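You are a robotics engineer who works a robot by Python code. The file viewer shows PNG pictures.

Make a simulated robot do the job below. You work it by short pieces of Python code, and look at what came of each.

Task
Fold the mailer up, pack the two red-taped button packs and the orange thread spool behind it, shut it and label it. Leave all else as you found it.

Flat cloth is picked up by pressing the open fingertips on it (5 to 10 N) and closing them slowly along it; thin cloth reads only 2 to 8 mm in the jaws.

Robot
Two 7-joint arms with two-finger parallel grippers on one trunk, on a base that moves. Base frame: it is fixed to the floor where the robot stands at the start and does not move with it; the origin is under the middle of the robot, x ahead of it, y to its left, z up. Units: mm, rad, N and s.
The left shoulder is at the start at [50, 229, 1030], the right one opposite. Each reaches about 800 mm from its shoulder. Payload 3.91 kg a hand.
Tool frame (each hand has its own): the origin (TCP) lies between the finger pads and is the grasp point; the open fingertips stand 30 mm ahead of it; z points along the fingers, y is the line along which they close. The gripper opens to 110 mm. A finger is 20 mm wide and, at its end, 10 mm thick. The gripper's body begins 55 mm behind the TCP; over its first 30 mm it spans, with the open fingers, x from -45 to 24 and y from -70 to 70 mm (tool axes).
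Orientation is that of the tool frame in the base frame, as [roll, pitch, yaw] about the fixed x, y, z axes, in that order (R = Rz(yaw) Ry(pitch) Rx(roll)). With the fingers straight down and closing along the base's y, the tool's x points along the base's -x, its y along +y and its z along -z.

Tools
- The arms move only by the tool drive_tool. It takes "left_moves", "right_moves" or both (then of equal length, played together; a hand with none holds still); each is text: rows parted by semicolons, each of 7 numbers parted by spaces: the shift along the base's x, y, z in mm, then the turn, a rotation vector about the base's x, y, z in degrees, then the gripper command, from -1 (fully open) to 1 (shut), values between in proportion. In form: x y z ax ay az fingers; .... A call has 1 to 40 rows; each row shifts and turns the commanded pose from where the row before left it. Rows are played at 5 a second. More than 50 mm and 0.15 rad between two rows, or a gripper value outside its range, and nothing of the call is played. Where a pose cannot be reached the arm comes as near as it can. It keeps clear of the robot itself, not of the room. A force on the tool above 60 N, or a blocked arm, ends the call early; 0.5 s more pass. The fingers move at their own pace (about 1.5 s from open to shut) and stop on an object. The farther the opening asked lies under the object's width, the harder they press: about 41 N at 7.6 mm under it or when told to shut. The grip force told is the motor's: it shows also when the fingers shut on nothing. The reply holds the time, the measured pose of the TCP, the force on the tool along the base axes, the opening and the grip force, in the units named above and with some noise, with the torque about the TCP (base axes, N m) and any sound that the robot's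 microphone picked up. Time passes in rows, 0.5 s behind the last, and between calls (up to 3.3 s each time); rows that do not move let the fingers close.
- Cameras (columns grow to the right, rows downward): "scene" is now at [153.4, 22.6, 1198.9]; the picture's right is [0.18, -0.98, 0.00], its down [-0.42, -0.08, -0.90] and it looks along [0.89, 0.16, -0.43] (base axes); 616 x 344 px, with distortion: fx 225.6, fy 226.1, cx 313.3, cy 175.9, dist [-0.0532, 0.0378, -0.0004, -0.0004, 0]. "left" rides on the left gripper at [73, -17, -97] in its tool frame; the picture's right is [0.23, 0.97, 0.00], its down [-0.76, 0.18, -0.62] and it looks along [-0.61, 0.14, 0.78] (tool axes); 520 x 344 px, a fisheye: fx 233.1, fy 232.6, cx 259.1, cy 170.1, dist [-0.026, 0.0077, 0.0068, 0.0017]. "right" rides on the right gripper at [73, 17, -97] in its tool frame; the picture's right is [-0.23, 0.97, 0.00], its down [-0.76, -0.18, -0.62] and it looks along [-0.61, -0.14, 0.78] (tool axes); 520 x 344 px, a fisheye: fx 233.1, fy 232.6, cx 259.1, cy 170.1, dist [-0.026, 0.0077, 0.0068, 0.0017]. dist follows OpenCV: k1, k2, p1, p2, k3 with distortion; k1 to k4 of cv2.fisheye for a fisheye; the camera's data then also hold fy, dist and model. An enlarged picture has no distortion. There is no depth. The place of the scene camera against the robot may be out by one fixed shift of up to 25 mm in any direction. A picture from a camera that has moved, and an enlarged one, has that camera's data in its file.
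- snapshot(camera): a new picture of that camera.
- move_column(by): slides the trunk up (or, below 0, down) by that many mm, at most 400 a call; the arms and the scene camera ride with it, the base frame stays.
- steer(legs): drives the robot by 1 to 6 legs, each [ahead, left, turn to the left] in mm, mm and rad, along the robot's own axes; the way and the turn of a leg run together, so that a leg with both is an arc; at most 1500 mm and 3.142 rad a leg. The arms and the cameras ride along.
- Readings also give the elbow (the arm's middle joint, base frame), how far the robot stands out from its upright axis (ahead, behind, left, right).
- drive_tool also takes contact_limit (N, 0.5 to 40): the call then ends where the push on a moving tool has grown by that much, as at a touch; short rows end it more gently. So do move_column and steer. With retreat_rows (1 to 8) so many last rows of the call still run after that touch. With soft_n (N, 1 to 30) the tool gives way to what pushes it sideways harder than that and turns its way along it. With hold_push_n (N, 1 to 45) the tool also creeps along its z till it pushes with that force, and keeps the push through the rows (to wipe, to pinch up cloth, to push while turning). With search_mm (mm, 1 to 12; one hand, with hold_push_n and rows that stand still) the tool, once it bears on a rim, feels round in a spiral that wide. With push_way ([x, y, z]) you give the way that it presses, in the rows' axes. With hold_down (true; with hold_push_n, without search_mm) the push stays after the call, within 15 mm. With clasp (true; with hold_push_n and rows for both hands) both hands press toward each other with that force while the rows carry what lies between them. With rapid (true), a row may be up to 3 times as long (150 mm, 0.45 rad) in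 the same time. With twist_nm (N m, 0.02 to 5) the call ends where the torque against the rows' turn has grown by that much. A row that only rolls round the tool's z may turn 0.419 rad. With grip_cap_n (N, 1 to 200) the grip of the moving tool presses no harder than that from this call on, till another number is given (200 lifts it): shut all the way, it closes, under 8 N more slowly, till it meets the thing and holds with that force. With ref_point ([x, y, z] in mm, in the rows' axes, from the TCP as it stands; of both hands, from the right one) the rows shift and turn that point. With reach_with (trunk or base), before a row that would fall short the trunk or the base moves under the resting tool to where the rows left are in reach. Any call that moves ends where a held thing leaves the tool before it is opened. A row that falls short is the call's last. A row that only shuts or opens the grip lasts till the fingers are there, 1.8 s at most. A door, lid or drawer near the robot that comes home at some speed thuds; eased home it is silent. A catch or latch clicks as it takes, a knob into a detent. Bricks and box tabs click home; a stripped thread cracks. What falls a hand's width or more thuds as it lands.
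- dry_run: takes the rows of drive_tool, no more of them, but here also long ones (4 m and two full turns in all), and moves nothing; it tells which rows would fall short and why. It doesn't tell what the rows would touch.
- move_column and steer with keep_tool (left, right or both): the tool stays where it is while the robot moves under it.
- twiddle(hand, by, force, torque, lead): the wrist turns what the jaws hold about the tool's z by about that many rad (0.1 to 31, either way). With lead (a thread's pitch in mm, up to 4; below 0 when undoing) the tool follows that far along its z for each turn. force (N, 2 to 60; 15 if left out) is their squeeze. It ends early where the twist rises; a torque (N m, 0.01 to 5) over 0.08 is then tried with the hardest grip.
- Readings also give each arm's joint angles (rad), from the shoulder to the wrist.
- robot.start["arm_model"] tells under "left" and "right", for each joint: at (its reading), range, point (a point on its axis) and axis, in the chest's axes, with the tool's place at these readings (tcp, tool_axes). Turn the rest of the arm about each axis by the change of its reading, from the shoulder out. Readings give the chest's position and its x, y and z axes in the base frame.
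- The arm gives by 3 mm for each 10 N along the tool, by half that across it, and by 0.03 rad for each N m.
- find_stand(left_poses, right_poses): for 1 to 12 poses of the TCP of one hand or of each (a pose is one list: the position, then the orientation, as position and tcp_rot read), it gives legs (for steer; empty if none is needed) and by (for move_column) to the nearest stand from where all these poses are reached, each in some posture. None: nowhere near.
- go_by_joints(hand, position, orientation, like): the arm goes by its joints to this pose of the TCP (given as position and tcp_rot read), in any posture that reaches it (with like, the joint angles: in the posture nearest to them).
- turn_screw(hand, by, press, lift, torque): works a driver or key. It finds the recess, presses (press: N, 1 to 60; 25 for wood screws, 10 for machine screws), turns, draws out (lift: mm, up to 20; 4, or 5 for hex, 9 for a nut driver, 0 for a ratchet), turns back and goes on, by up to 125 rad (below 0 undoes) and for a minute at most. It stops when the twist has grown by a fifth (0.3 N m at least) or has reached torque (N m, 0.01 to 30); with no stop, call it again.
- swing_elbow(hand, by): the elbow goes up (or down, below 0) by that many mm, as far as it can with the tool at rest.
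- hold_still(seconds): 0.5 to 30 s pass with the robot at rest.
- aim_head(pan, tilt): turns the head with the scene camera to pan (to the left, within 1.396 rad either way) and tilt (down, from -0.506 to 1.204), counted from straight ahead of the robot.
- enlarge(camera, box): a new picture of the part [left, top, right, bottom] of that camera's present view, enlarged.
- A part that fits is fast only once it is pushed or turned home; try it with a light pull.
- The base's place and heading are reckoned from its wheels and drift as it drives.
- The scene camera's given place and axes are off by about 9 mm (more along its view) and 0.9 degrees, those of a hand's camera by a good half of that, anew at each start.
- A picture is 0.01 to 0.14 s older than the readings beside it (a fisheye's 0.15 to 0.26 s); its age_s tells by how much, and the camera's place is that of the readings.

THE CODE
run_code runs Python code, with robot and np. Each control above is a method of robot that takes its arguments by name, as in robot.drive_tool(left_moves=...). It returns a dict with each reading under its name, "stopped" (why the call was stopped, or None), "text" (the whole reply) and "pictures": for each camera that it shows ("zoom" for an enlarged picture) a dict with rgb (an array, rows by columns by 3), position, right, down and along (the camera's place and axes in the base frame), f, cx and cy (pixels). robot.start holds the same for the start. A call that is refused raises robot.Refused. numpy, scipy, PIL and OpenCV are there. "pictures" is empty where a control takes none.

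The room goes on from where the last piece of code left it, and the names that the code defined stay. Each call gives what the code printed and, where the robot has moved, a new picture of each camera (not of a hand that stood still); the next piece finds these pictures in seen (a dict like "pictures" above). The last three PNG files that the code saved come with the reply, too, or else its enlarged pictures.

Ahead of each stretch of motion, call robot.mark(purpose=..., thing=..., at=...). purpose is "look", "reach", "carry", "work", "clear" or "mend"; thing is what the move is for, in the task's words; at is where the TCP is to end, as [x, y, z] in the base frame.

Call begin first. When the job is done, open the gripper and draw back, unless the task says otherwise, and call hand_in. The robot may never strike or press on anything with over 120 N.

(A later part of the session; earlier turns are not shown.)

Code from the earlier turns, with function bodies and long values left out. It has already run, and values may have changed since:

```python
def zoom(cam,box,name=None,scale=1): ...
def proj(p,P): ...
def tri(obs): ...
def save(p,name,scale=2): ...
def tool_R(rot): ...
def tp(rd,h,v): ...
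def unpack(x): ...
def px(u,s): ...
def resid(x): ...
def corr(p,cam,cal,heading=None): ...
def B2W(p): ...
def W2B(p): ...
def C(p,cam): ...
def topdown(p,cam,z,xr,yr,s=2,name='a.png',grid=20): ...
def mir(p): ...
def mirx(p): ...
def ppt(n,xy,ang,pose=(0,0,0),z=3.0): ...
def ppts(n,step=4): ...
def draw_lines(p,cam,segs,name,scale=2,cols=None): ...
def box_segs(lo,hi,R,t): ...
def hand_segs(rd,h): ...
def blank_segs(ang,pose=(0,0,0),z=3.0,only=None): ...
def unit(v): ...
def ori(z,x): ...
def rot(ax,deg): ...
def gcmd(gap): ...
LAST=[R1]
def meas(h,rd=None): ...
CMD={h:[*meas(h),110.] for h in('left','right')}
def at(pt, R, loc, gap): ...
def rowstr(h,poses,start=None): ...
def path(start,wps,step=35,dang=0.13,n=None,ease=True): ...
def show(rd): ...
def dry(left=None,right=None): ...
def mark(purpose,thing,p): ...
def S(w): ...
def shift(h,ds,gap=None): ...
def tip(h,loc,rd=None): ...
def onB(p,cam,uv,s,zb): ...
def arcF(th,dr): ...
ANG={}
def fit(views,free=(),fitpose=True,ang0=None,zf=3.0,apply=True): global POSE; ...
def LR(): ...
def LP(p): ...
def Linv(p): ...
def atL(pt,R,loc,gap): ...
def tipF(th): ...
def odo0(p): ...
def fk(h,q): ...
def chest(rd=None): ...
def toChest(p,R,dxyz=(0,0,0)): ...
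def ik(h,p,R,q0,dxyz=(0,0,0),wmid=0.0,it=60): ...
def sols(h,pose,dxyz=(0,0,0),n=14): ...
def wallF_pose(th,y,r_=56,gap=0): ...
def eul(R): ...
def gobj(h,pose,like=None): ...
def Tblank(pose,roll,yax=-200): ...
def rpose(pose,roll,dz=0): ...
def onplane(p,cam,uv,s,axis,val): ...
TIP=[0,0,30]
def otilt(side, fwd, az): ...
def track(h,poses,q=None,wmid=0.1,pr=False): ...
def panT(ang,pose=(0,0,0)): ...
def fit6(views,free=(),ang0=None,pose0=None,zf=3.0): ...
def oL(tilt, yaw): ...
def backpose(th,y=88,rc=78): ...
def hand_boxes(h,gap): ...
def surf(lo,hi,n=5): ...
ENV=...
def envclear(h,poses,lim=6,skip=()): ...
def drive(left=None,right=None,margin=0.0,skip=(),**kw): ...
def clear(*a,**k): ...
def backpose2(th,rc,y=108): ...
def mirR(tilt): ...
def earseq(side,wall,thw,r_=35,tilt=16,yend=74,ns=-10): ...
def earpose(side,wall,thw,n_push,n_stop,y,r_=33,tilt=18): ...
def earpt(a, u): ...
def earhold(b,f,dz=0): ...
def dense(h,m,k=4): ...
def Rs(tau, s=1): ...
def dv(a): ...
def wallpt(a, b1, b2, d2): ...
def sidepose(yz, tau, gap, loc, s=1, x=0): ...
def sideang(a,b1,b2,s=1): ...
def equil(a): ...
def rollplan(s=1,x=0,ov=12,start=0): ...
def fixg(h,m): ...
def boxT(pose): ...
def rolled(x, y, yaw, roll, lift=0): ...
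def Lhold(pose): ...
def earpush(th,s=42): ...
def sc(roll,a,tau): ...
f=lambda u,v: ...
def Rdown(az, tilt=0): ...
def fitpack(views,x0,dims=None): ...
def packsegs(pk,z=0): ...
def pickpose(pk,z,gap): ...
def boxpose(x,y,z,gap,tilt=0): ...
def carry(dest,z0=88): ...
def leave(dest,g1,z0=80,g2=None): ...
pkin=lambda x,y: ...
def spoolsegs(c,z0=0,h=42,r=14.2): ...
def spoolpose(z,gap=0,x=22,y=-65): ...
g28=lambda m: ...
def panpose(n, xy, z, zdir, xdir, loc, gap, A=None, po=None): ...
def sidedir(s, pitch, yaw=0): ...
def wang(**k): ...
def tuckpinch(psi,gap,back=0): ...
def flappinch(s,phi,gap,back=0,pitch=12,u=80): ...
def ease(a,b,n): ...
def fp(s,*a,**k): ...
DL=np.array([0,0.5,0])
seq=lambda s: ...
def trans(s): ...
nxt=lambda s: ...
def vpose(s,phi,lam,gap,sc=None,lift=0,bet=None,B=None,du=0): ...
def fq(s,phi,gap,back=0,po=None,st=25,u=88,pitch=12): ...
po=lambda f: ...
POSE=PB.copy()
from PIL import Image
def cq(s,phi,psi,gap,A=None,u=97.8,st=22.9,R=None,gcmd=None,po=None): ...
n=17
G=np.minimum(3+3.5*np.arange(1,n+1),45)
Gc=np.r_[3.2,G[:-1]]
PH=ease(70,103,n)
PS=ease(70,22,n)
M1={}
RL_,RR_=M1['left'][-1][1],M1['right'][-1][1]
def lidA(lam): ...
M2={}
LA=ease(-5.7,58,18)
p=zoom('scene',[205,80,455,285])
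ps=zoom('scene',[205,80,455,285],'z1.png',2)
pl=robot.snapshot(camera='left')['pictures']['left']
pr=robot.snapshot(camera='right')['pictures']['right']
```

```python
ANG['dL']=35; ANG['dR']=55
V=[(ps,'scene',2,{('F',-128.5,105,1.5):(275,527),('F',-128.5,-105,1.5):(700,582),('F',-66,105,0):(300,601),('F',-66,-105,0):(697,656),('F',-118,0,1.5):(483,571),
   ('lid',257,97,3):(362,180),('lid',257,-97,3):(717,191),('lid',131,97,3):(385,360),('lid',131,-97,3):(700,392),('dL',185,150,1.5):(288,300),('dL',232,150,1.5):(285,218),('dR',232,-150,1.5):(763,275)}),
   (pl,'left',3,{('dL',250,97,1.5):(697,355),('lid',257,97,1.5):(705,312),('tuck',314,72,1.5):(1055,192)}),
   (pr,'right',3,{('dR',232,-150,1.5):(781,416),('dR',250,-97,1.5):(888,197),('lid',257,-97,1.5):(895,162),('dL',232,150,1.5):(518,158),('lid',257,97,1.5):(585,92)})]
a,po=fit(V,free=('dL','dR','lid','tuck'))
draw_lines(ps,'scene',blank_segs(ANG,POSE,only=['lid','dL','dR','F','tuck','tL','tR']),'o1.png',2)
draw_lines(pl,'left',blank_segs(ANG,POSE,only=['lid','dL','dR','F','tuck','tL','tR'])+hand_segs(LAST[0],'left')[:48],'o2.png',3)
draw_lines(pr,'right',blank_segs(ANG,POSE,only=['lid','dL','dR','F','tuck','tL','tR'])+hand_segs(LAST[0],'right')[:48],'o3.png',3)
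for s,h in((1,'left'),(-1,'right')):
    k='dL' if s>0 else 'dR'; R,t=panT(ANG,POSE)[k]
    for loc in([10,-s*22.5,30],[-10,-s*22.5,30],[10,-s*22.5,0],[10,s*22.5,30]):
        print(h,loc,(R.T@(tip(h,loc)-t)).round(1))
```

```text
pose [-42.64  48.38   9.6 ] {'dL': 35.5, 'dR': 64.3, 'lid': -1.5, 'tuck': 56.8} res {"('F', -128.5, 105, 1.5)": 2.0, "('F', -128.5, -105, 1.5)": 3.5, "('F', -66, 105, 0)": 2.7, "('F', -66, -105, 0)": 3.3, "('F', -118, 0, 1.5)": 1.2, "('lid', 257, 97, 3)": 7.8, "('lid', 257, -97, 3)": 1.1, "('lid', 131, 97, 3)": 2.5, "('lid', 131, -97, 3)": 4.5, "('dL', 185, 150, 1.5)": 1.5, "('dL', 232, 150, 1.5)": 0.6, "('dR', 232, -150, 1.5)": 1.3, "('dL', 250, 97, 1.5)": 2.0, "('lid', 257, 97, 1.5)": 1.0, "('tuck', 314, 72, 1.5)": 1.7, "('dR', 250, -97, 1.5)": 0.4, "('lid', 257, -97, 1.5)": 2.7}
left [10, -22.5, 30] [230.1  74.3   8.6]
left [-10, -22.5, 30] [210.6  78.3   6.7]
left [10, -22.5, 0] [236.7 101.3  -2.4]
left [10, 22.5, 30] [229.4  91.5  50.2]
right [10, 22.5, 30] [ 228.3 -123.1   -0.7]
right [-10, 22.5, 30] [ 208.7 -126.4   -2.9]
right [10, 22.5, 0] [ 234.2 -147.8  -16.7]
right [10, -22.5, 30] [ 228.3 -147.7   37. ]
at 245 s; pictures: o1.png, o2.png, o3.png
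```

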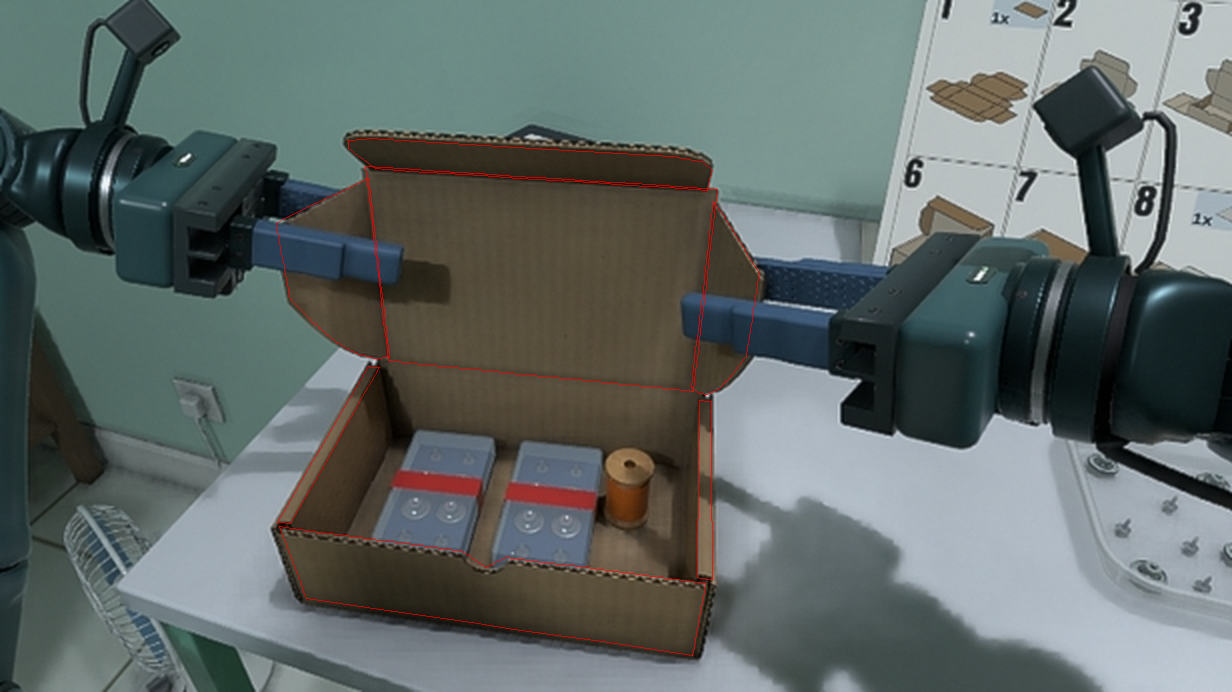

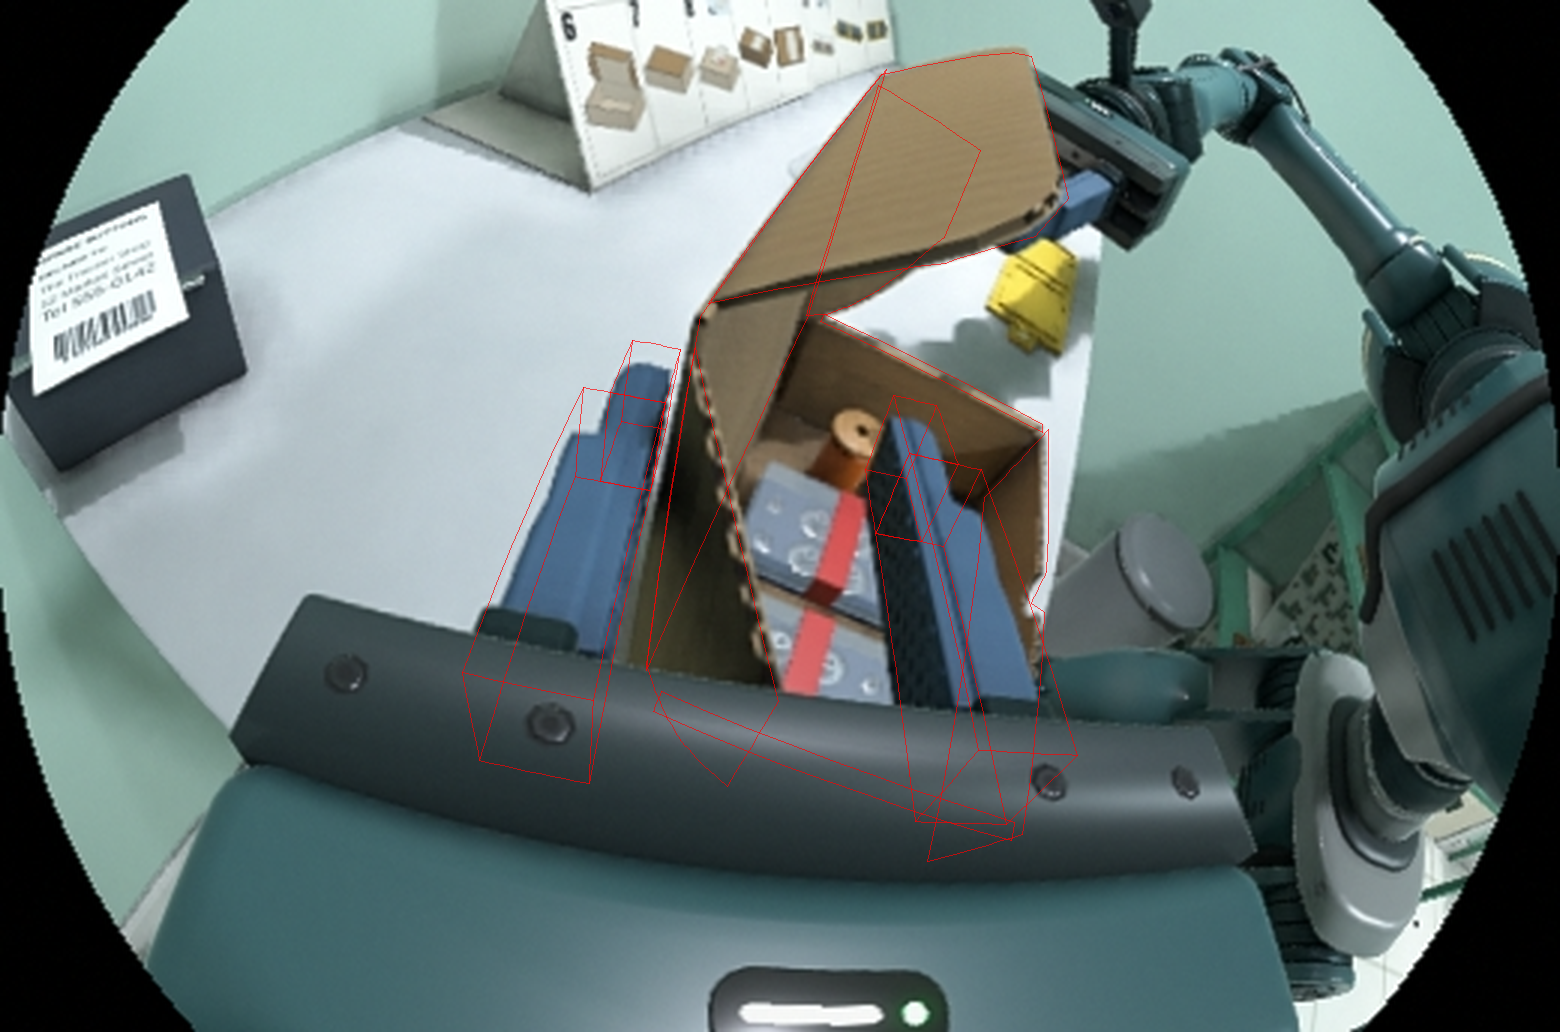

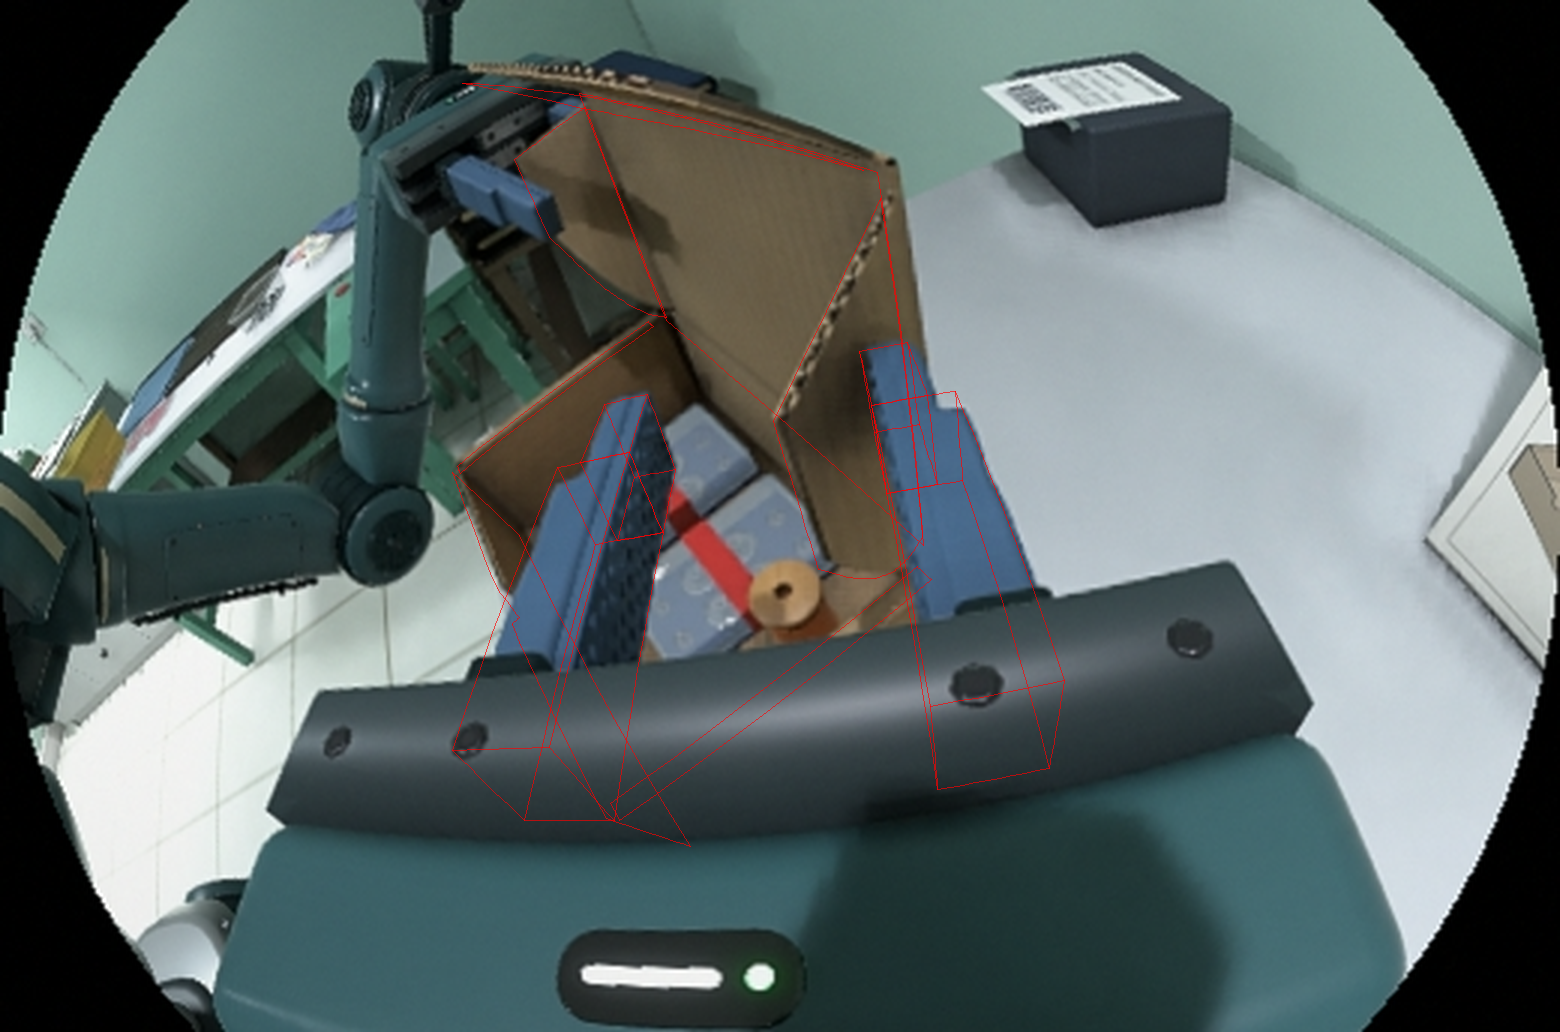

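```python
def lidA(lam,phi,tk=None):
    Bq=np.interp(lam,[-6.2,5,40],[85.3,85.3,88])
    return wang(B=Bq,lid=lam+90-Bq,dL=phi[0] if np.ndim(phi) else phi,dR=phi[1] if np.ndim(phi) else phi)
def pq(s,A,po,p=58,u=82,st=24,gap=0,back=0):
    k='dL' if s>0 else 'dR'
    P=panpose(k,(128.5+u,s*(97+st)),1.5,sidedir(s,p),[1,0,0],TIP,gap,A,po); P[0]=P[0]-P[1][:,2]*back
    if s>0: P[0]=P[0]+DL
    return P
LAM0=ANG['lid']+ANG['B']-90; print(LAM0, ENV.keys())
def plan(tp,p,lamE=57,n=30,u=82,st=24,phi0=(35.5,35.5)):
    out={'left':[],'right':[]}; As=[]
    for t in np.arange(0,n+1)/n:
        sm=lambda x:(lambda y:y*y*(3-2*y))(np.clip(x,0,1))
        f=sm(t/0.5); ph=[phi0[0]+(96-phi0[0])*f,phi0[1]+(96-phi0[1])*f]
        po=POSE+(np.array(tp)-POSE)*sm(t/0.85)
        lam=LAM0+(lamE-LAM0)*sm((t-0.4)/0.6)
        A=lidA(lam,ph); As.append((A,po))
        for s,h in((1,'left'),(-1,'right')): out[h].append(pq(s,A,po,p,u,st))
    return out,As
for p_ in(50,58):
  for tp in([110,-60,0],[110,-20,0],[80,-80,0]):
    o,As=plan(tp,p_)
    print('pitch',p_,tp)
    for h in o:
        m=path(CMD[h],[o[h][0]],n=8)+o[h]
        tr=track(h,m)
        print(' ',h,'maxerr',round(max(t[1] for t in tr),1),'minmargin',round(min(t[3] for t in tr),2),[ (tr[i][0].round(1).tolist()) for i in(8,23,38)], 'elbow end',tr[-1][2].round())
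    print('  clr',[clear(h,[o[h][i]],*As[i],skip=('dL','dR')) for h in('left',) for i in(0,15,30)])
```

```text
-6.174262766290241 dict_keys(['bench', 'dispenser', 'label', 'sheet', 'tray', 'jig', 'wall'])
pitch 50 [110, -60, 0]
  left maxerr 231.9 minmargin 0.0 [[1.0, 1.3, -0.6, 2.0, 1.8, -1.4, 3.0], [0.8, -0.4, 0.1, 1.9, -0.6, -2.0, 3.0], [-0.1, -0.4, -0.1, 2.1, -0.2, -0.3, 3.0]] elbow end [  52.  106. -285.]
  right maxerr 331.8 minmargin 0.0 [[2.5, 0.0, -2.6, 1.7, -2.8, -0.5, 2.2], [3.0, -0.4, -2.6, 1.8, -2.5, -0.4, 3.0], [1.9, -0.1, -2.6, 1.9, -2.9, 1.8, 2.7]] elbow end [ 344. -190.   93.]
  clr [[], [(6.2, ('rail', 'tuck'), 0)], [(5.3, ('f-u', 'F'), 0), (5.4, ('f-u', 'oL'), 0), (5.4, ('f-u', 'tL'), 0), (5.7, ('f-u', 'iL'), 0), (6.3, ('rail', 'tuck'), 0), (6.5, ('f+u', 'F'), 0), (7.3, ('f-u', 'eFL'), 0)]]
pitch 50 [110, -20, 0]
  left maxerr 233.1 minmargin 0.0 [[1.0, 1.3, -0.6, 2.0, 1.8, -1.4, 3.0], [0.9, -0.4, 0.1, 1.9, -0.6, -2.0, 2.9], [-0.0, -0.4, 0.0, 2.1, 0.0, -0.4, 2.8]] elbow end [  59.  108. -286.]
  right maxerr 335.1 minmargin 0.0 [[2.5, 0.0, -2.6, 1.7, -2.8, -0.5, 2.2], [3.0, -0.4, -2.6, 1.7, -2.5, -0.4, 3.0], [1.9, -0.1, -2.5, 1.9, -2.9, 1.8, 2.6]] elbow end [ 347. -177.   75.]
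  clr [[], [(6.2, ('rail', 'tuck'), 0)], [(5.3, ('f-u', 'F'), 0), (5.4, ('f-u', 'oL'), 0), (5.4, ('f-u', 'tL'), 0), (5.7, ('f-u', 'iL'), 0), (6.3, ('rail', 'tuck'), 0), (6.5, ('f+u', 'F'), 0), (7.3, ('f-u', 'eFL'), 0)]]
pitch 50 [80, -80, 0]
  left maxerr 240.2 minmargin 0.0 [[1.0, 1.3, -0.6, 2.0, 1.8, -1.4, 3.0], [0.8, -0.4, 0.0, 2.0, -0.6, -2.0, 3.0], [-0.2, -0.4, -0.2, 2.1, -0.4, -0.3, 3.0]] elbow end [  16.  104. -282.]
  right maxerr 308.8 minmargin 0.0 [[2.5, 0.0, -2.6, 1.7, -2.8, -0.5, 2.2], [3.0, -0.4, -2.6, 1.9, -2.5, -0.4, 3.0], [1.9, -0.1, -2.6, 2.1, -2.9, 1.9, 2.8]] elbow end [ 343. -197.   97.]
  clr [[], [(6.2, ('rail', 'tuck'), 0)], [(5.3, ('f-u', 'F'), 0), (5.4, ('f-u', 'oL'), 0), (5.4, ('f-u', 'tL'), 0), (5.7, ('f-u', 'iL'), 0), (6.3, ('rail', 'tuck'), 0), (6.5, ('f+u', 'F'), 0), (7.3, ('f-u', 'eFL'), 0)]]
pitch 58 [110, -60, 0]
  left maxerr 362.2 minmargin 0.0 [[1.3, 1.2, -0.9, 1.9, 1.8, -1.5, 3.0], [1.0, -0.4, 0.2, 1.8, -0.7, -2.0, 2.9], [-0.0, -0.4, -0.1, 2.1, -0.3, -0.6, 3.0]] elbow end [  64.  106. -285.]
  right maxerr 365.5 minmargin 0.0 [[2.6, -0.1, -2.6, 1.6, -2.9, -0.7, 2.3], [2.9, -0.4, -2.6, 1.7, -2.6, -0.5, 3.0], [1.9, 0.0, -2.4, 2.0, -2.9, 1.7, 2.6]] elbow end [ 344. -227.  100.]
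  clr [[], [(2.2, ('rail', 'tuck'), 0)], [(2.2, ('rail', 'tuck'), 0)]]
pitch 58 [110, -20, 0]
  left maxerr 352.9 minmargin 0.0 [[1.3, 1.2, -0.9, 1.9, 1.8, -1.5, 3.0], [1.0, -0.4, 0.2, 1.8, -0.7, -2.0, 2.9], [0.0, -0.4, -0.0, 2.2, -0.1, -0.6, 2.9]] elbow end [  73.  107. -285.]
  right maxerr 365.7 minmargin 0.0 [[2.6, -0.1, -2.6, 1.6, -2.9, -0.7, 2.3], [2.9, -0.4, -2.6, 1.6, -2.6, -0.6, 3.0], [1.9, -0.0, -2.3, 1.9, -2.9, 1.7, 2.5]] elbow end [ 350. -212.   78.]
  clr [[], [(2.2, ('rail', 'tuck'), 0)], [(2.2, ('rail', 'tuck'), 0)]]
pitch 58 [80, -80, 0]
  left maxerr 377.9 minmargin 0.0 [[1.3, 1.2, -0.9, 1.9, 1.8, -1.5, 3.0], [0.9, -0.4, 0.1, 1.9, -0.7, -2.0, 2.9], [-0.1, -0.4, -0.2, 2.2, -0.4, -0.5, 3.0]] elbow end [  28.  104. -283.]
  right maxerr 343.4 minmargin 0.0 [[2.6, -0.1, -2.6, 1.6, -2.9, -0.7, 2.3], [3.0, -0.4, -2.6, 1.8, -2.6, -0.5, 3.0], [2.0, 0.0, -2.5, 2.1, -2.9, 1.8, 2.7]] elbow end [ 341. -232.  108.]
  clr [[], [(2.2, ('rail', 'tuck'), 0)], [(2.2, ('rail', 'tuck'), 0)]]
at 245 s; pictures: none, as the robot has not moved
```

```python
am=robot.start['arm_model']
for h in('left','right'):
    print(h,[ (np.round(j['range'],2).tolist()) for j in (am[h]['joints'] if 'joints' in am[h] else [])] or am[h])
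o,As=plan([110,-60,0],52)
for h in o:
    for i in(0,8,15,22,30):
        print(h,i,o[h][i][0].round(),o[h][i][1][:,2].round(2),'wrist',(o[h][i][0]-235*o[h][i][1][:,2]).round())
```

```text
left {'at': [-0.29007, 2.11028, 0.53809, 1.98653, 2.11918, -1.53257, 0.62937], 'range': [[-1.15192, 2.96706], [-0.40143, 2.56563], [-2.56563, 2.56563], [0.03491, 2.51327], [-2.86234, 2.86234], [-2.00713, 2.00713], [-3.00197, 3.00197]], 'point': [[50.0, 164.6, 0.0], [50.0, 229.0, 0.0], [63.7, 308.8, 45.8], [114.5, 489.7, 156.1], [202.5, 446.9, 162.9], [367.4, 327.1, 155.1], [367.4, 327.1, 100.1]], 'axis': [[0.0, -1.0, 0.0], [0.9582, 0.0, -0.286], [-0.1469, -0.858, -0.4922], [0.2804, 0.4411, -0.8525], [-0.8085, 0.5873, 0.0379], [-0.5877, -0.8091, -0.0004], [-0.0004, -0.0002, 1.0]], 'slides': [False, False, False, False, False, False, False], 'tcp': [367.5, 327.1, -34.9], 'tool_axes': [[-1.0, -0.0012, -0.0004], [-0.0012, 1.0, 0.0002], [0.0004, 0.0002, -1.0]]}
right {'at': [1.68878, 0.46757, -1.10497, 1.97187, -1.24791, 1.99596, -1.54182], 'range': [[-1.15192, 2.96706], [-0.40143, 2.56563], [-2.56563, 2.56563], [0.03491, 2.51327], [-2.86234, 2.86234], [-2.00713, 2.00713], [-3.00197, 3.00197]], 'point': [[50.0, -164.6, 0.0], [50.0, -229.0, 0.0], [132.4, -270.9, 9.8], [331.7, -352.8, 42.4], [348.2, -267.5, 87.9], [342.8, -81.8, 172.2], [342.8, -81.7, 117.2]], 'axis': [[0.0, -1.0, 0.0], [0.1177, 0.0, -0.993], [0.8864, -0.4508, 0.1051], [-0.3062, -0.4009, 0.8634], [-0.0266, 0.9102, 0.4132], [-0.9996, -0.029, -0.0005], [0.0005, 0.0009, -1.0]], 'slides': [False, False, False, False, False, False, False], 'tcp': [342.9, -81.6, -17.8], 'tool_axes': [[-1.0, 0.0, -0.0005], [0.0, 1.0, 0.0009], [0.0005, 0.0009, -1.0]]}
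left 0 [ -7. 188. 171.] [ 0.35 -0.45 -0.82] wrist [-90. 294. 365.]
left 8 [ 21. 141. 173.] [ 0.51 -0.16 -0.85] wrist [-99. 178. 372.]
left 15 [ 80.  75. 170.] [ 0.59  0.1  -0.8 ] wrist [-58.  51. 359.]
left 22 [ 80.  38. 133.] [ 0.93  0.07 -0.37] wrist [-138.   21.  219.]
left 30 [67. 33. 86.] [0.99 0.06 0.08] wrist [-167.   18.   66.]
right 0 [ 36. -72. 171.] [ 0.18  0.54 -0.82] wrist [  -7. -198.  365.]
right 8 [ 50. -83. 173.] [ 0.45  0.28 -0.85] wrist [ -56. -149.  372.]
right 15 [  91. -110.  170.] [ 0.59 -0.03 -0.8 ] wrist [ -49. -104.  359.]
right 22 [  82. -147.  133.] [ 0.93 -0.06 -0.37] wrist [-137. -134.  219.]
right 30 [  67. -153.   86.] [ 0.99 -0.06  0.08] wrist [-167. -137.   66.]
at 245 s; pictures: none, as the robot has not moved
```

```python
def plan(tp,p,lamE=57,n=30,u=82,st=24,phi0=(35.5,35.5),phiE=93):
    out={'left':[],'right':[]}; As=[]
    for t in np.arange(0,n+1)/n:
        sm=lambda x:(lambda y:y*y*(3-2*y))(np.clip(x,0,1))
        f=sm(t/0.5); ph=[phi0[0]+(phiE-phi0[0])*f,phi0[1]+(phiE-phi0[1])*f]
        po=POSE+(np.array(tp)-POSE)*sm(t/0.85)
        lam=LAM0+(lamE-LAM0)*sm((t-0.4)/0.6)
        A=lidA(lam,ph); As.append((A,po))
        for s,h in((1,'left'),(-1,'right')): out[h].append(pq(s,A,po,p,u,st))
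    return out,As
o,As=plan([110,-60,0],52)
for h in o:
    for i in(0,15,22,30):
        print(h,i); S=sols(h,o[h][i],n=24)
```

```text
left 0
   q [ 1.44  1.33 -1.1   1.96 -1.3   1.32 -0.11] elbow [141. 526.  -2.] margin 0.55
   q [-0.32  2.01  0.39  1.96 -0.89  0.9  -0.35] elbow [111. 506. 126.] margin 0.55
   q [-0.26  2.09  0.29  1.96  2.35 -0.84  2.72] elbow [110. 496. 147.] margin 0.28
   q [ 2.48 -0.35  2.29  1.96  1.36  1.4  -2.04] elbow [243. 137. 226.] margin 0.05
   q [ 2.44 -0.38  2.24  1.96 -1.75 -1.44  1.09] elbow [249. 130. 217.] margin 0.02
left 15
   q [ 1.91  0.75 -1.69  1.9  -1.91  1.41  1.29] elbow [276. 427.  78.] margin 0.60
   q [ 1.87  0.76 -1.63  1.9   1.21 -1.44 -1.86] elbow [279. 427.  69.] margin 0.57
   q [-0.82  2.52  0.93  1.9  -1.69  1.07  1.37] elbow [248. 398. 170.] margin 0.05
left 22
   q [ 1.4   0.75 -1.48  2.16  0.26 -1.47 -1.63] elbow [288. 425. -39.] margin 0.35
   q [ 1.73  0.72 -1.85  2.16 -2.79  1.4   1.76] elbow [293. 419.  35.] margin 0.08
   q [ 0.4  -0.15 -0.27  2.16  2.81  1.42  0.18] elbow [ 188.  177. -273.] margin 0.06
left 30
   q [ 0.26  0.37 -0.65  2.1   2.34  0.92  1.09] elbow [ 140.  328. -280.] margin 0.41
   q [ 0.53  0.59 -0.98  2.1  -0.76 -1.16 -1.77] elbow [ 193.  388. -225.] margin 0.41
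right 0
   q [ 1.71  0.45 -1.44  1.66 -1.42  1.14  0.14] elbow [ 335. -346.   41.] margin 0.85
   q [ 1.56  0.42 -1.25  1.66  1.59 -1.28 -2.99] elbow [ 341. -339.    4.] margin 0.01
right 15
   q [ 1.95  0.29 -1.74  1.64 -1.84  1.35  1.4 ] elbow [ 332. -299.  109.] margin 0.66
   q [ 1.89  0.3  -1.66  1.64  1.25 -1.41 -1.76] elbow [ 338. -301.   92.] margin 0.60
right 22
   q [ 1.52  0.45 -1.61  2.02  0.3  -1.59 -1.5 ] elbow [ 337. -346.  -16.] margin 0.42
   q [ 1.89  0.37 -1.99  2.02 -2.64  1.45  1.97] elbow [ 333. -324.   84.] margin 0.22
   q [ 0.47 -0.2  -0.51  2.02  2.64  1.44  0.4 ] elbow [ 202. -157. -261.] margin 0.20
right 30
   q [ 0.59  0.35 -1.09  1.98 -0.84 -1.27 -1.83] elbow [ 224. -320. -241.] margin 0.53
   q [ 0.28  0.12 -0.75  1.98  2.17  0.96  1.04] elbow [ 151. -253. -293.] margin 0.52
at 245 s; pictures: none, as the robot has not moved
```

```python
FLIP={1:True,-1:False}
def pq(s,A,po,p=73,u=84,st=38,gap=0,back=0):
    k='dL' if s>0 else 'dR'
    P=panpose(k,(128.5+u,s*(97+st)),1.5,sidedir(s,p),[-1,0,0] if FLIP[s] else [1,0,0],TIP,gap,A,po); P[0]=P[0]-P[1][:,2]*back
    if s>0: P[0]=P[0]+DL
    return P
def plan(tp,p=73,lamE=55,n=30,u=84,st=38,phi0=(35.5,35.5),phiE=93,t1=0.5,t2=0.4,t3=0.95):
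    out={'left':[],'right':[]}; As=[]
    for t in np.arange(0,n+1)/n:
        sm=lambda x:(lambda y:y*y*(3-2*y))(np.clip(x,0,1))
        f=sm(t/t1); ph=[phi0[0]+(phiE-phi0[0])*f,phi0[1]+(phiE-phi0[1])*f]
        po=POSE+(np.array(tp)-POSE)*sm(t/t3)
        lam=LAM0+(lamE-LAM0)*sm((t-t2)/(1-t2))
        A=lidA(lam,ph); As.append((A,po))
        for s,h in((1,'left'),(-1,'right')): out[h].append(pq(s,A,po,p,u,st))
    return out,As
for tp in([100,-80,10],[110,-100,18],[110,-60,18]):
    o,As=plan(tp); print(tp)
    for h,q0 in(('left',[1.44,1.33,-1.1,1.96,1.84,-1.32,-0.1]),('right',[1.71,0.45,-1.44,1.66,-1.42,1.14,0.14])):
        q,e,el,mg=ik(h,o[h][0][0],o[h][0][1],np.array(q0),wmid=0.3)
        tr=track(h,o[h],q=q,wmid=0.3)
        for i in(0,10,18,24,30): print('  ',h,i,tr[i][0].round(2),round(tr[i][1],1),tr[i][2].round(),'wrist',(o[h][i][0]-235*o[h][i][1][:,2]).round())
for h in o:
    print(h,[clear(h,[o[h][i]],*As[i],skip=('dL','dR')) for i in(0,8,15,30)])
```

```text
[100, -80, 10]
   left 0 [ 1.86  1.14 -1.5   1.8   1.87 -1.63 -0.06] 0.0 [192. 502.  43.] wrist [-34. 244. 406.]
   left 10 [ 1.96  0.88 -1.63  1.81  1.73 -1.61  0.89] 0.0 [247. 456.  79.] wrist [-28. 131. 411.]
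   left 18 [ 1.96  0.67 -1.69  1.89  1.43 -1.51  1.43] 0.0 [287. 407.  93.] wrist [-58.  32. 377.]
   left 24 [ 1.76  0.57 -1.77  2.18  0.69 -1.64  1.87] 0.0 [317. 380.  47.] wrist [-156.  -22.  253.]
   left 30 [ 1.25  0.54 -1.55  2.19  0.   -1.84  1.66] 0.0 [313. 370. -87.] wrist [-186.  -38.  163.]
   right 0 [ 1.91  0.25 -1.63  1.38 -1.17  1.42  0.03] 0.0 [ 339. -286.  100.] wrist [  29. -133.  406.]
   right 10 [ 1.97  0.2  -1.7   1.37 -1.3   1.46  0.79] 0.0 [ 334. -272.  118.] wrist [  13. -108.  411.]
   right 18 [ 1.95  0.37 -1.72  1.63 -1.64  1.34  1.17] 0.0 [ 327. -322.  106.] wrist [ -26. -147.  377.]
   right 24 [ 1.73  0.61 -1.76  2.09 -2.49  1.28  1.59] 0.0 [ 312. -390.   40.] wrist [-124. -202.  253.]
   right 30 [ 1.75  0.59 -2.06  2.17 -2.86  1.3   1.96] 66.8 [ 315. -386.   40.] wrist [-154. -217.  163.]
[110, -100, 18]
   left 0 [ 1.86  1.14 -1.5   1.8   1.87 -1.63 -0.06] 0.0 [192. 502.  43.] wrist [-34. 244. 406.]
   left 10 [ 1.96  0.87 -1.63  1.82  1.73 -1.61  0.95] 0.0 [249. 454.  81.] wrist [-29. 124. 411.]
   left 18 [ 1.98  0.6  -1.73  1.86  1.45 -1.54  1.56] 0.0 [296. 388. 104.] wrist [-57.   7. 377.]
   left 24 [ 1.87  0.38 -1.88  2.08  0.84 -1.7   2.07] 0.0 [333. 326.  82.] wrist [-151.  -73.  253.]
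   left 30 [ 1.61  0.29 -1.89  2.06  0.38 -1.95  2.09] 0.0 [352. 300.   6.] wrist [-179.  -98.  163.]
   right 0 [ 1.91  0.25 -1.63  1.38 -1.17  1.42  0.03] 0.0 [ 339. -286.  100.] wrist [  29. -133.  406.]
   right 10 [ 1.96  0.21 -1.7   1.35 -1.3   1.46  0.72] 0.0 [ 335. -273.  116.] wrist [  21. -113.  411.]
   right 18 [ 1.91  0.41 -1.69  1.59 -1.64  1.31  1.  ] 0.0 [ 326. -334.   96.] wrist [  -9. -169.  377.]
   right 24 [ 1.61  0.74 -1.62  2.04 -2.48  1.11  1.31] 0.0 [ 293. -422.    7.] wrist [ -96. -247.  253.]
   right 30 [ 0.98  0.78 -1.18  2.12 -2.86  1.04  1.21] 78.9 [ 249. -433. -123.] wrist [-123. -271.  163.]
[110, -60, 18]
   left 0 [ 1.86  1.14 -1.5   1.8   1.87 -1.63 -0.06] 0.0 [192. 502.  43.] wrist [-34. 244. 406.]
   left 10 [ 1.96  0.9  -1.63  1.82  1.73 -1.62  0.93] 0.0 [243. 460.  78.] wrist [-29. 135. 411.]
   left 18 [ 1.97  0.69 -1.72  1.89  1.44 -1.54  1.51] 0.0 [283. 410.  96.] wrist [-57.  35. 377.]
   left 24 [ 1.83  0.52 -1.84  2.15  0.77 -1.7   1.99] 0.0 [320. 367.  66.] wrist [-151.  -36.  253.]
   left 30 [ 1.46  0.47 -1.76  2.15  0.2  -1.95  1.91] 0.0 [333. 351. -34.] wrist [-179.  -58.  163.]
   right 0 [ 1.91  0.25 -1.63  1.38 -1.17  1.42  0.03] 0.0 [ 339. -286.  100.] wrist [  29. -133.  406.]
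   right 10 [ 1.96  0.17 -1.69  1.32 -1.29  1.46  0.73] 0.0 [ 336. -262.  116.] wrist [  21. -102.  411.]
   right 18 [ 1.92  0.33 -1.7   1.54 -1.63  1.31  1.03] 0.0 [ 333. -309.   99.] wrist [  -9. -141.  377.]
   right 24 [ 1.66  0.61 -1.68  2.   -2.48  1.13  1.41] 0.0 [ 315. -390.   22.] wrist [ -96. -210.  253.]
   right 30 [ 1.37  0.69 -1.63  2.08 -2.86  1.1   1.55] 89.6 [ 297. -410.  -51.] wrist [-123. -231.  163.]
left [[], [], [(2.6, ('f-u', 'tuck'), 0), (7.5, ('rail', 'tuck'), 0)], [(2.6, ('f-u', 'tuck'), 0), (5.3, ('f+', 'iL'), 0), (5.3, ('f+', 'tL'), 0), (5.8, ('f+', 'oL'), 0), (7.4, ('rail', 'tuck'), 0), (7.8, ('f-', 'iL'), 0), (7.8, ('f-', 'tL'), 0)]]
right [[], [], [(2.5, ('f-u', 'tuck'), 0), (7.5, ('rail', 'tuck'), 0)], [(2.5, ('f-u', 'tuck'), 0), (5.3, ('f+', 'iR'), 0), (5.3, ('f+', 'tR'), 0), (6.0, ('f+', 'oR'), 0), (7.5, ('rail', 'tuck'), 0)]]
at 245 s; pictures: none, as the robot has not moved
```

```python
A0=wang(dL=35.5,dR=35.5)
GL=pq(1,A0,POSE,gap=26); GR=pq(-1,A0,POSE,gap=26)
pL,RLc,_=CMD['left']; pR,RRc,_=CMD['right']
def rz(R,a): return R@rot([0,0,1],a)
preL=pq(1,A0,POSE,gap=26,back=42)
# left: out along the fingers, up, roll on the way
w1=[pL-RLc[:,2]*45+[0,0,6],RLc,42]
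Rm=panpose('dL',(128.5+84,97+38),1.5,sidedir(1,40),[1,0,0],TIP,30,A0,POSE)[1]
w2=at(ppt('dL',(128.5+112,97+78),A0,POSE,1.5),rz(Rm,25),TIP,34)
Rm=panpose('dL',(128.5+84,97+38),1.5,sidedir(1,62),[1,0,0],TIP,30,A0,POSE)[1]
w3=at(ppt('dL',(128.5+134,97+66),A0,POSE,1.5),rz(Rm,105),TIP,28)
mL=path(CMD['left'],[w1,w2,w3,preL,GL],step=22,dang=0.135)
n=len(mL); print(n)
# right: let the flap out on its arc, then pitch over it
Rm=pq(-1,A0,POSE,p=16)[1]
v1=pq(-1,A0,POSE,p=18,u=88,st=27,gap=36); v1[0]=v1[0]+v1[1][:,1]*(-10)
v2=pq(-1,A0,POSE,p=45,u=86,st=35,gap=30)
mR=path(CMD['right'],[v1,v2,GR],n=n)
print(v1[0]-pR, GR[0]-pR)
print('L',clear('left',dense('left',mL,2),A0,POSE),envclear('left',mL))
print('R',clear('right',dense('right',mR,2),A0,POSE),envclear('right',mR))
mL=fixg('left',mL); mR=fixg('right',mR)
for h,m in(('left',mL),('right',mR)):
    tr=track(h,m)
    for i in list(range(0,n,6))+[n-1]: print(h,i,tr[i][0].round(2),round(tr[i][1],1),m[i][0].round(),m[i][2])
o,As=plan([100,-80,10],lamE=48,n=14)
print([round(a[0]['lid']+a[0]['B']-90) for a in As])
rd=dry(mL[1::2]+o['left'],mR[1::2]+o['right']); print(len(mL[1::2]))
```

```text
34
[19.48990965 -9.00868198  1.76959654] [33.87153702 -5.23229866 15.67603747]
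L [(0.5, ('f-', 'dL'), 2), (0.5, ('f-', 'lid'), 2), (2.1, ('f-u', 'dL'), 0), (2.8, ('f-u', 'lid'), 0)] []
R [(-1.5, ('f+', 'dR'), 0), (-1.5, ('f+u', 'dR'), 0)] []
left 0 [ 0.42  0.55  0.32  1.87  1.76 -1.61  2.53] 0.0 [ -3. 167. 166.] 45.0
left 6 [ 0.2   1.25  0.32  2.    1.95 -1.36  2.45] 0.0 [-43. 227. 197.] 35.923757127804755
left 12 [-0.04  1.79  0.32  1.93  2.26 -1.18  1.76] 0.0 [-41. 226. 215.] 32.63283073841687
left 18 [-0.35  1.95  0.64  1.84  2.23 -1.31  1.16] 0.0 [-30. 217. 228.] 26.0
left 24 [-0.49  2.04  0.77  1.78  2.23 -1.4   0.48] 0.0 [-22. 210. 227.] 26.0
left 30 [-0.56  2.13  0.81  1.74  2.2  -1.43 -0.2 ] 0.0 [-15. 201. 220.] 26.0
left 33 [-0.61  2.13  0.76  1.8   2.16 -1.32 -0.21] 0.0 [-10. 191. 179.] 26.0
right 0 [ 1.71  0.74 -1.79  2.05 -2.25  0.13  0.82] 0.0 [  4. -71. 163.] 45.0
right 6 [ 1.7   0.72 -1.67  1.98 -1.72  0.41  0.36] 0.0 [ 24. -81. 166.] 35.96453385367921
right 12 [ 1.67  0.65 -1.52  1.89 -1.54  0.73  0.21] 0.0 [ 28. -83. 170.] 32.53164481821401
right 18 [ 1.7   0.56 -1.46  1.77 -1.44  1.    0.16] 0.0 [ 31. -84. 174.] 32.53164481821401
right 24 [ 1.76  0.44 -1.47  1.63 -1.36  1.22  0.12] 0.0 [ 33. -82. 176.] 26.0
right 30 [ 1.84  0.31 -1.54  1.45 -1.26  1.39  0.07] 0.0 [ 35. -78. 178.] 26.0
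right 33 [ 1.88  0.25 -1.59  1.38 -1.21  1.45  0.04] 0.0 [ 35. -75. 179.] 26.0
[-6, -6, -6, -6, -6, -6, -6, -2, 5, 13, 23, 32, 40, 46, 48]
right hand would fall short: row 10, 11, 12, 13, 14, 15, 16, 17, 18, 19, 20, 21, 22, 23, 24, 25, 26, 27, 28, 29, 30, 31, 32 (row 10: joint 3, 5 at its end (1 is at the shoulder); short by 2.0 mm and 0.052 rad; another posture of the arm reaches the last pose; with reach_with the robot looks for a place from which the rows are in reach)
17
at 245 s; pictures: scene
```

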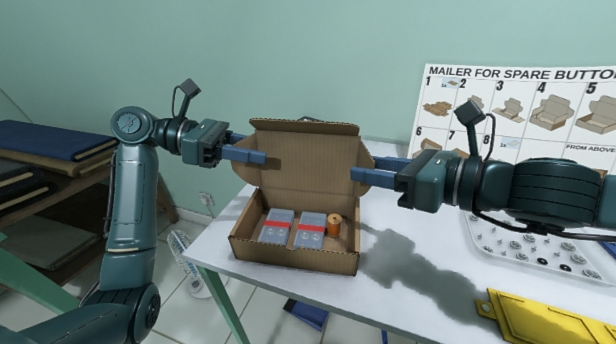

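```python
def dryq(left=None,right=None):
    a={}
    if left is not None: a['left_moves']=rowstr('left',left)
    if right is not None: a['right_moves']=rowstr('right',right)
    t=robot.dry_run(**a)['text']; return t[:330]
print('direct',dryq(right=path(CMD['right'],[GR],n=14)))
print('v all',dryq(right=mR))
for dpsi,pp in((15,18),(25,22),(15,35),(0,35)):
    v1=pq(-1,A0,POSE,p=pp,u=88,st=27,gap=36); c=v1[0]+v1[1]@np.array(TIP,float)+v1[1][:,1]*(-10)
    v1=at(c,rot([0,0,1],-dpsi)@v1[1],TIP,40)
    v2=pq(-1,A0,POSE,p=52,u=86,st=35,gap=34); c=v2[0]+v2[1]@np.array(TIP,float); v2=at(c,rot([0,0,1],-dpsi*0.6)@v2[1],TIP,34)
    m=path(CMD['right'],[v1,v2,GR],n=18)
    print(dpsi,pp,v1[1][:,2].round(2),dryq(right=m+o['right']))
```

```text
direct right hand would fall short: row 9, 10, 11, 12, 13 (row 9: joint 3, 5 at its end (1 is at the shoulder); short by 4.0 mm and 0.087 rad; another posture of the arm reaches the last pose; with reach_with the robot looks for a place from which the rows are in reach)
v all every row is in reach
15 18 [ 0.59  0.72 -0.37] every row is in reach
25 22 [ 0.68  0.6  -0.43] every row is in reach
15 35 [ 0.47  0.63 -0.62] every row is in reach
0 35 [ 0.29  0.73 -0.62] right hand would fall short: row 11, 12, 13, 14, 15, 16, 17, 18, 19, 20, 21, 22, 23, 24, 25, 26, 27, 28, 29, 30, 31, 32, 33 (row 11: joint 3, 5 at its end (1 is at the shoulder); short by 4.0 mm and 0.087 rad; another posture of the arm reaches the last pose; with reach_with the robot looks for a place from which the rows are in
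at 245 s; pictures: scene
```

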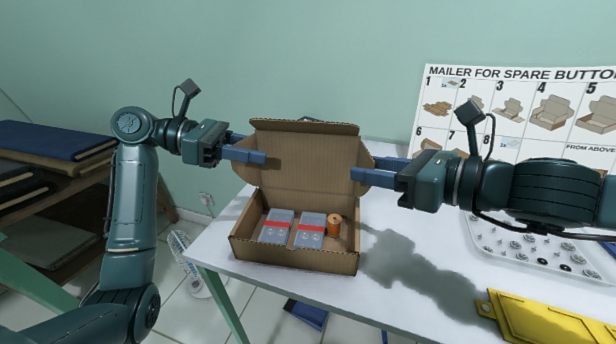

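```python
dpsi,pp=20,20
v1=pq(-1,A0,POSE,p=pp,u=88,st=28,gap=36); c=v1[0]+v1[1]@np.array(TIP,float)+v1[1][:,1]*(-4)
v1=at(c,rot([0,0,1],-dpsi)@v1[1],TIP,45)
v2=pq(-1,A0,POSE,p=52,u=86,st=35,gap=34); c=v2[0]+v2[1]@np.array(TIP,float); v2=at(c,rot([0,0,1],-dpsi*0.55)@v2[1],TIP,34)
w1=[pL-RLc[:,2]*45+[0,0,6]-RLc[:,1]*4,RLc,45]
mL=fixg('left',path(CMD['left'],[w1,w2,w3,preL,GL],step=22,dang=0.135)); n=len(mL)
mR=path(CMD['right'],[v1,v2,GR],n=24); mR=fixg('right',mR+[mR[-1]]*(n-24))
print('L',clear('left',dense('left',mL,2),A0,POSE))
print('R',clear('right',dense('right',mR,2)[14:],A0,POSE))
t=dryq(mL,mR); print(t)
if t.startswith('every'):
    mark('mend','dust flaps of the mailer',GL[0])
    r=drive(mL,mR)
    ANG['dL']=ANG['dR']=35.5
    ps=zoom('scene',[205,80,455,285]); draw_lines(ps,'scene',blank_segs(ANG,POSE,only=['lid','dL','dR','F','tuck','tL','tR']),'o1.png',2)
    for i,h in enumerate(('left','right')):
        q=robot.snapshot(camera=h)['pictures'][h]; globals()['p'+h[0]]=q
        draw_lines(q,h,blank_segs(ANG,POSE,only=['lid','dL','dR','F','tuck','tL','tR'])+hand_segs(LAST[0],h)[:24],'o%d.png'%(i+2),3)
```

```text
L [(1.2, ('f-', 'dL'), 0), (1.2, ('f-', 'lid'), 0), (2.7, ('f-u', 'dL'), 0), (3.2, ('f-u', 'lid'), 0)]
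R []
every row is in reach
t=252.0 stopped=None
left p=[ -8.2 191.5 179.2] err=[1.5 0.1 0.5] aerr=[-0.2  0.2  0.1] gap=26.1 gf=0.0 F=[-0.2  0.1  0.7] T=[-0.01  0.02 -0.01] q=[ 1.47  1.08 -1.01  1.8   1.74 -1.81 -0.02]
right p=[ 35.1 -77.5 181.2] err=[-0.3 -2.1  2.5] aerr=[ 0.   0.2 -0.1] gap=25.7 gf=0.0 F=[ 0.5  0.3 -0.1] T=[-0.01 -0.01 -0.02] q=[ 1.91  0.25 -1.63  1.38 -1.17  1.42  0.03]
left joints allow a turn about the tool's z of: [2.967, -2.967]
right joints allow a turn about the tool's z of: [3.491, -2.967]
stops so far: 2, the hardest at 63 N
chest z 1031.1
at 252 s; pictures: scene, right, left, o1.png, o2.png, o3.png
```

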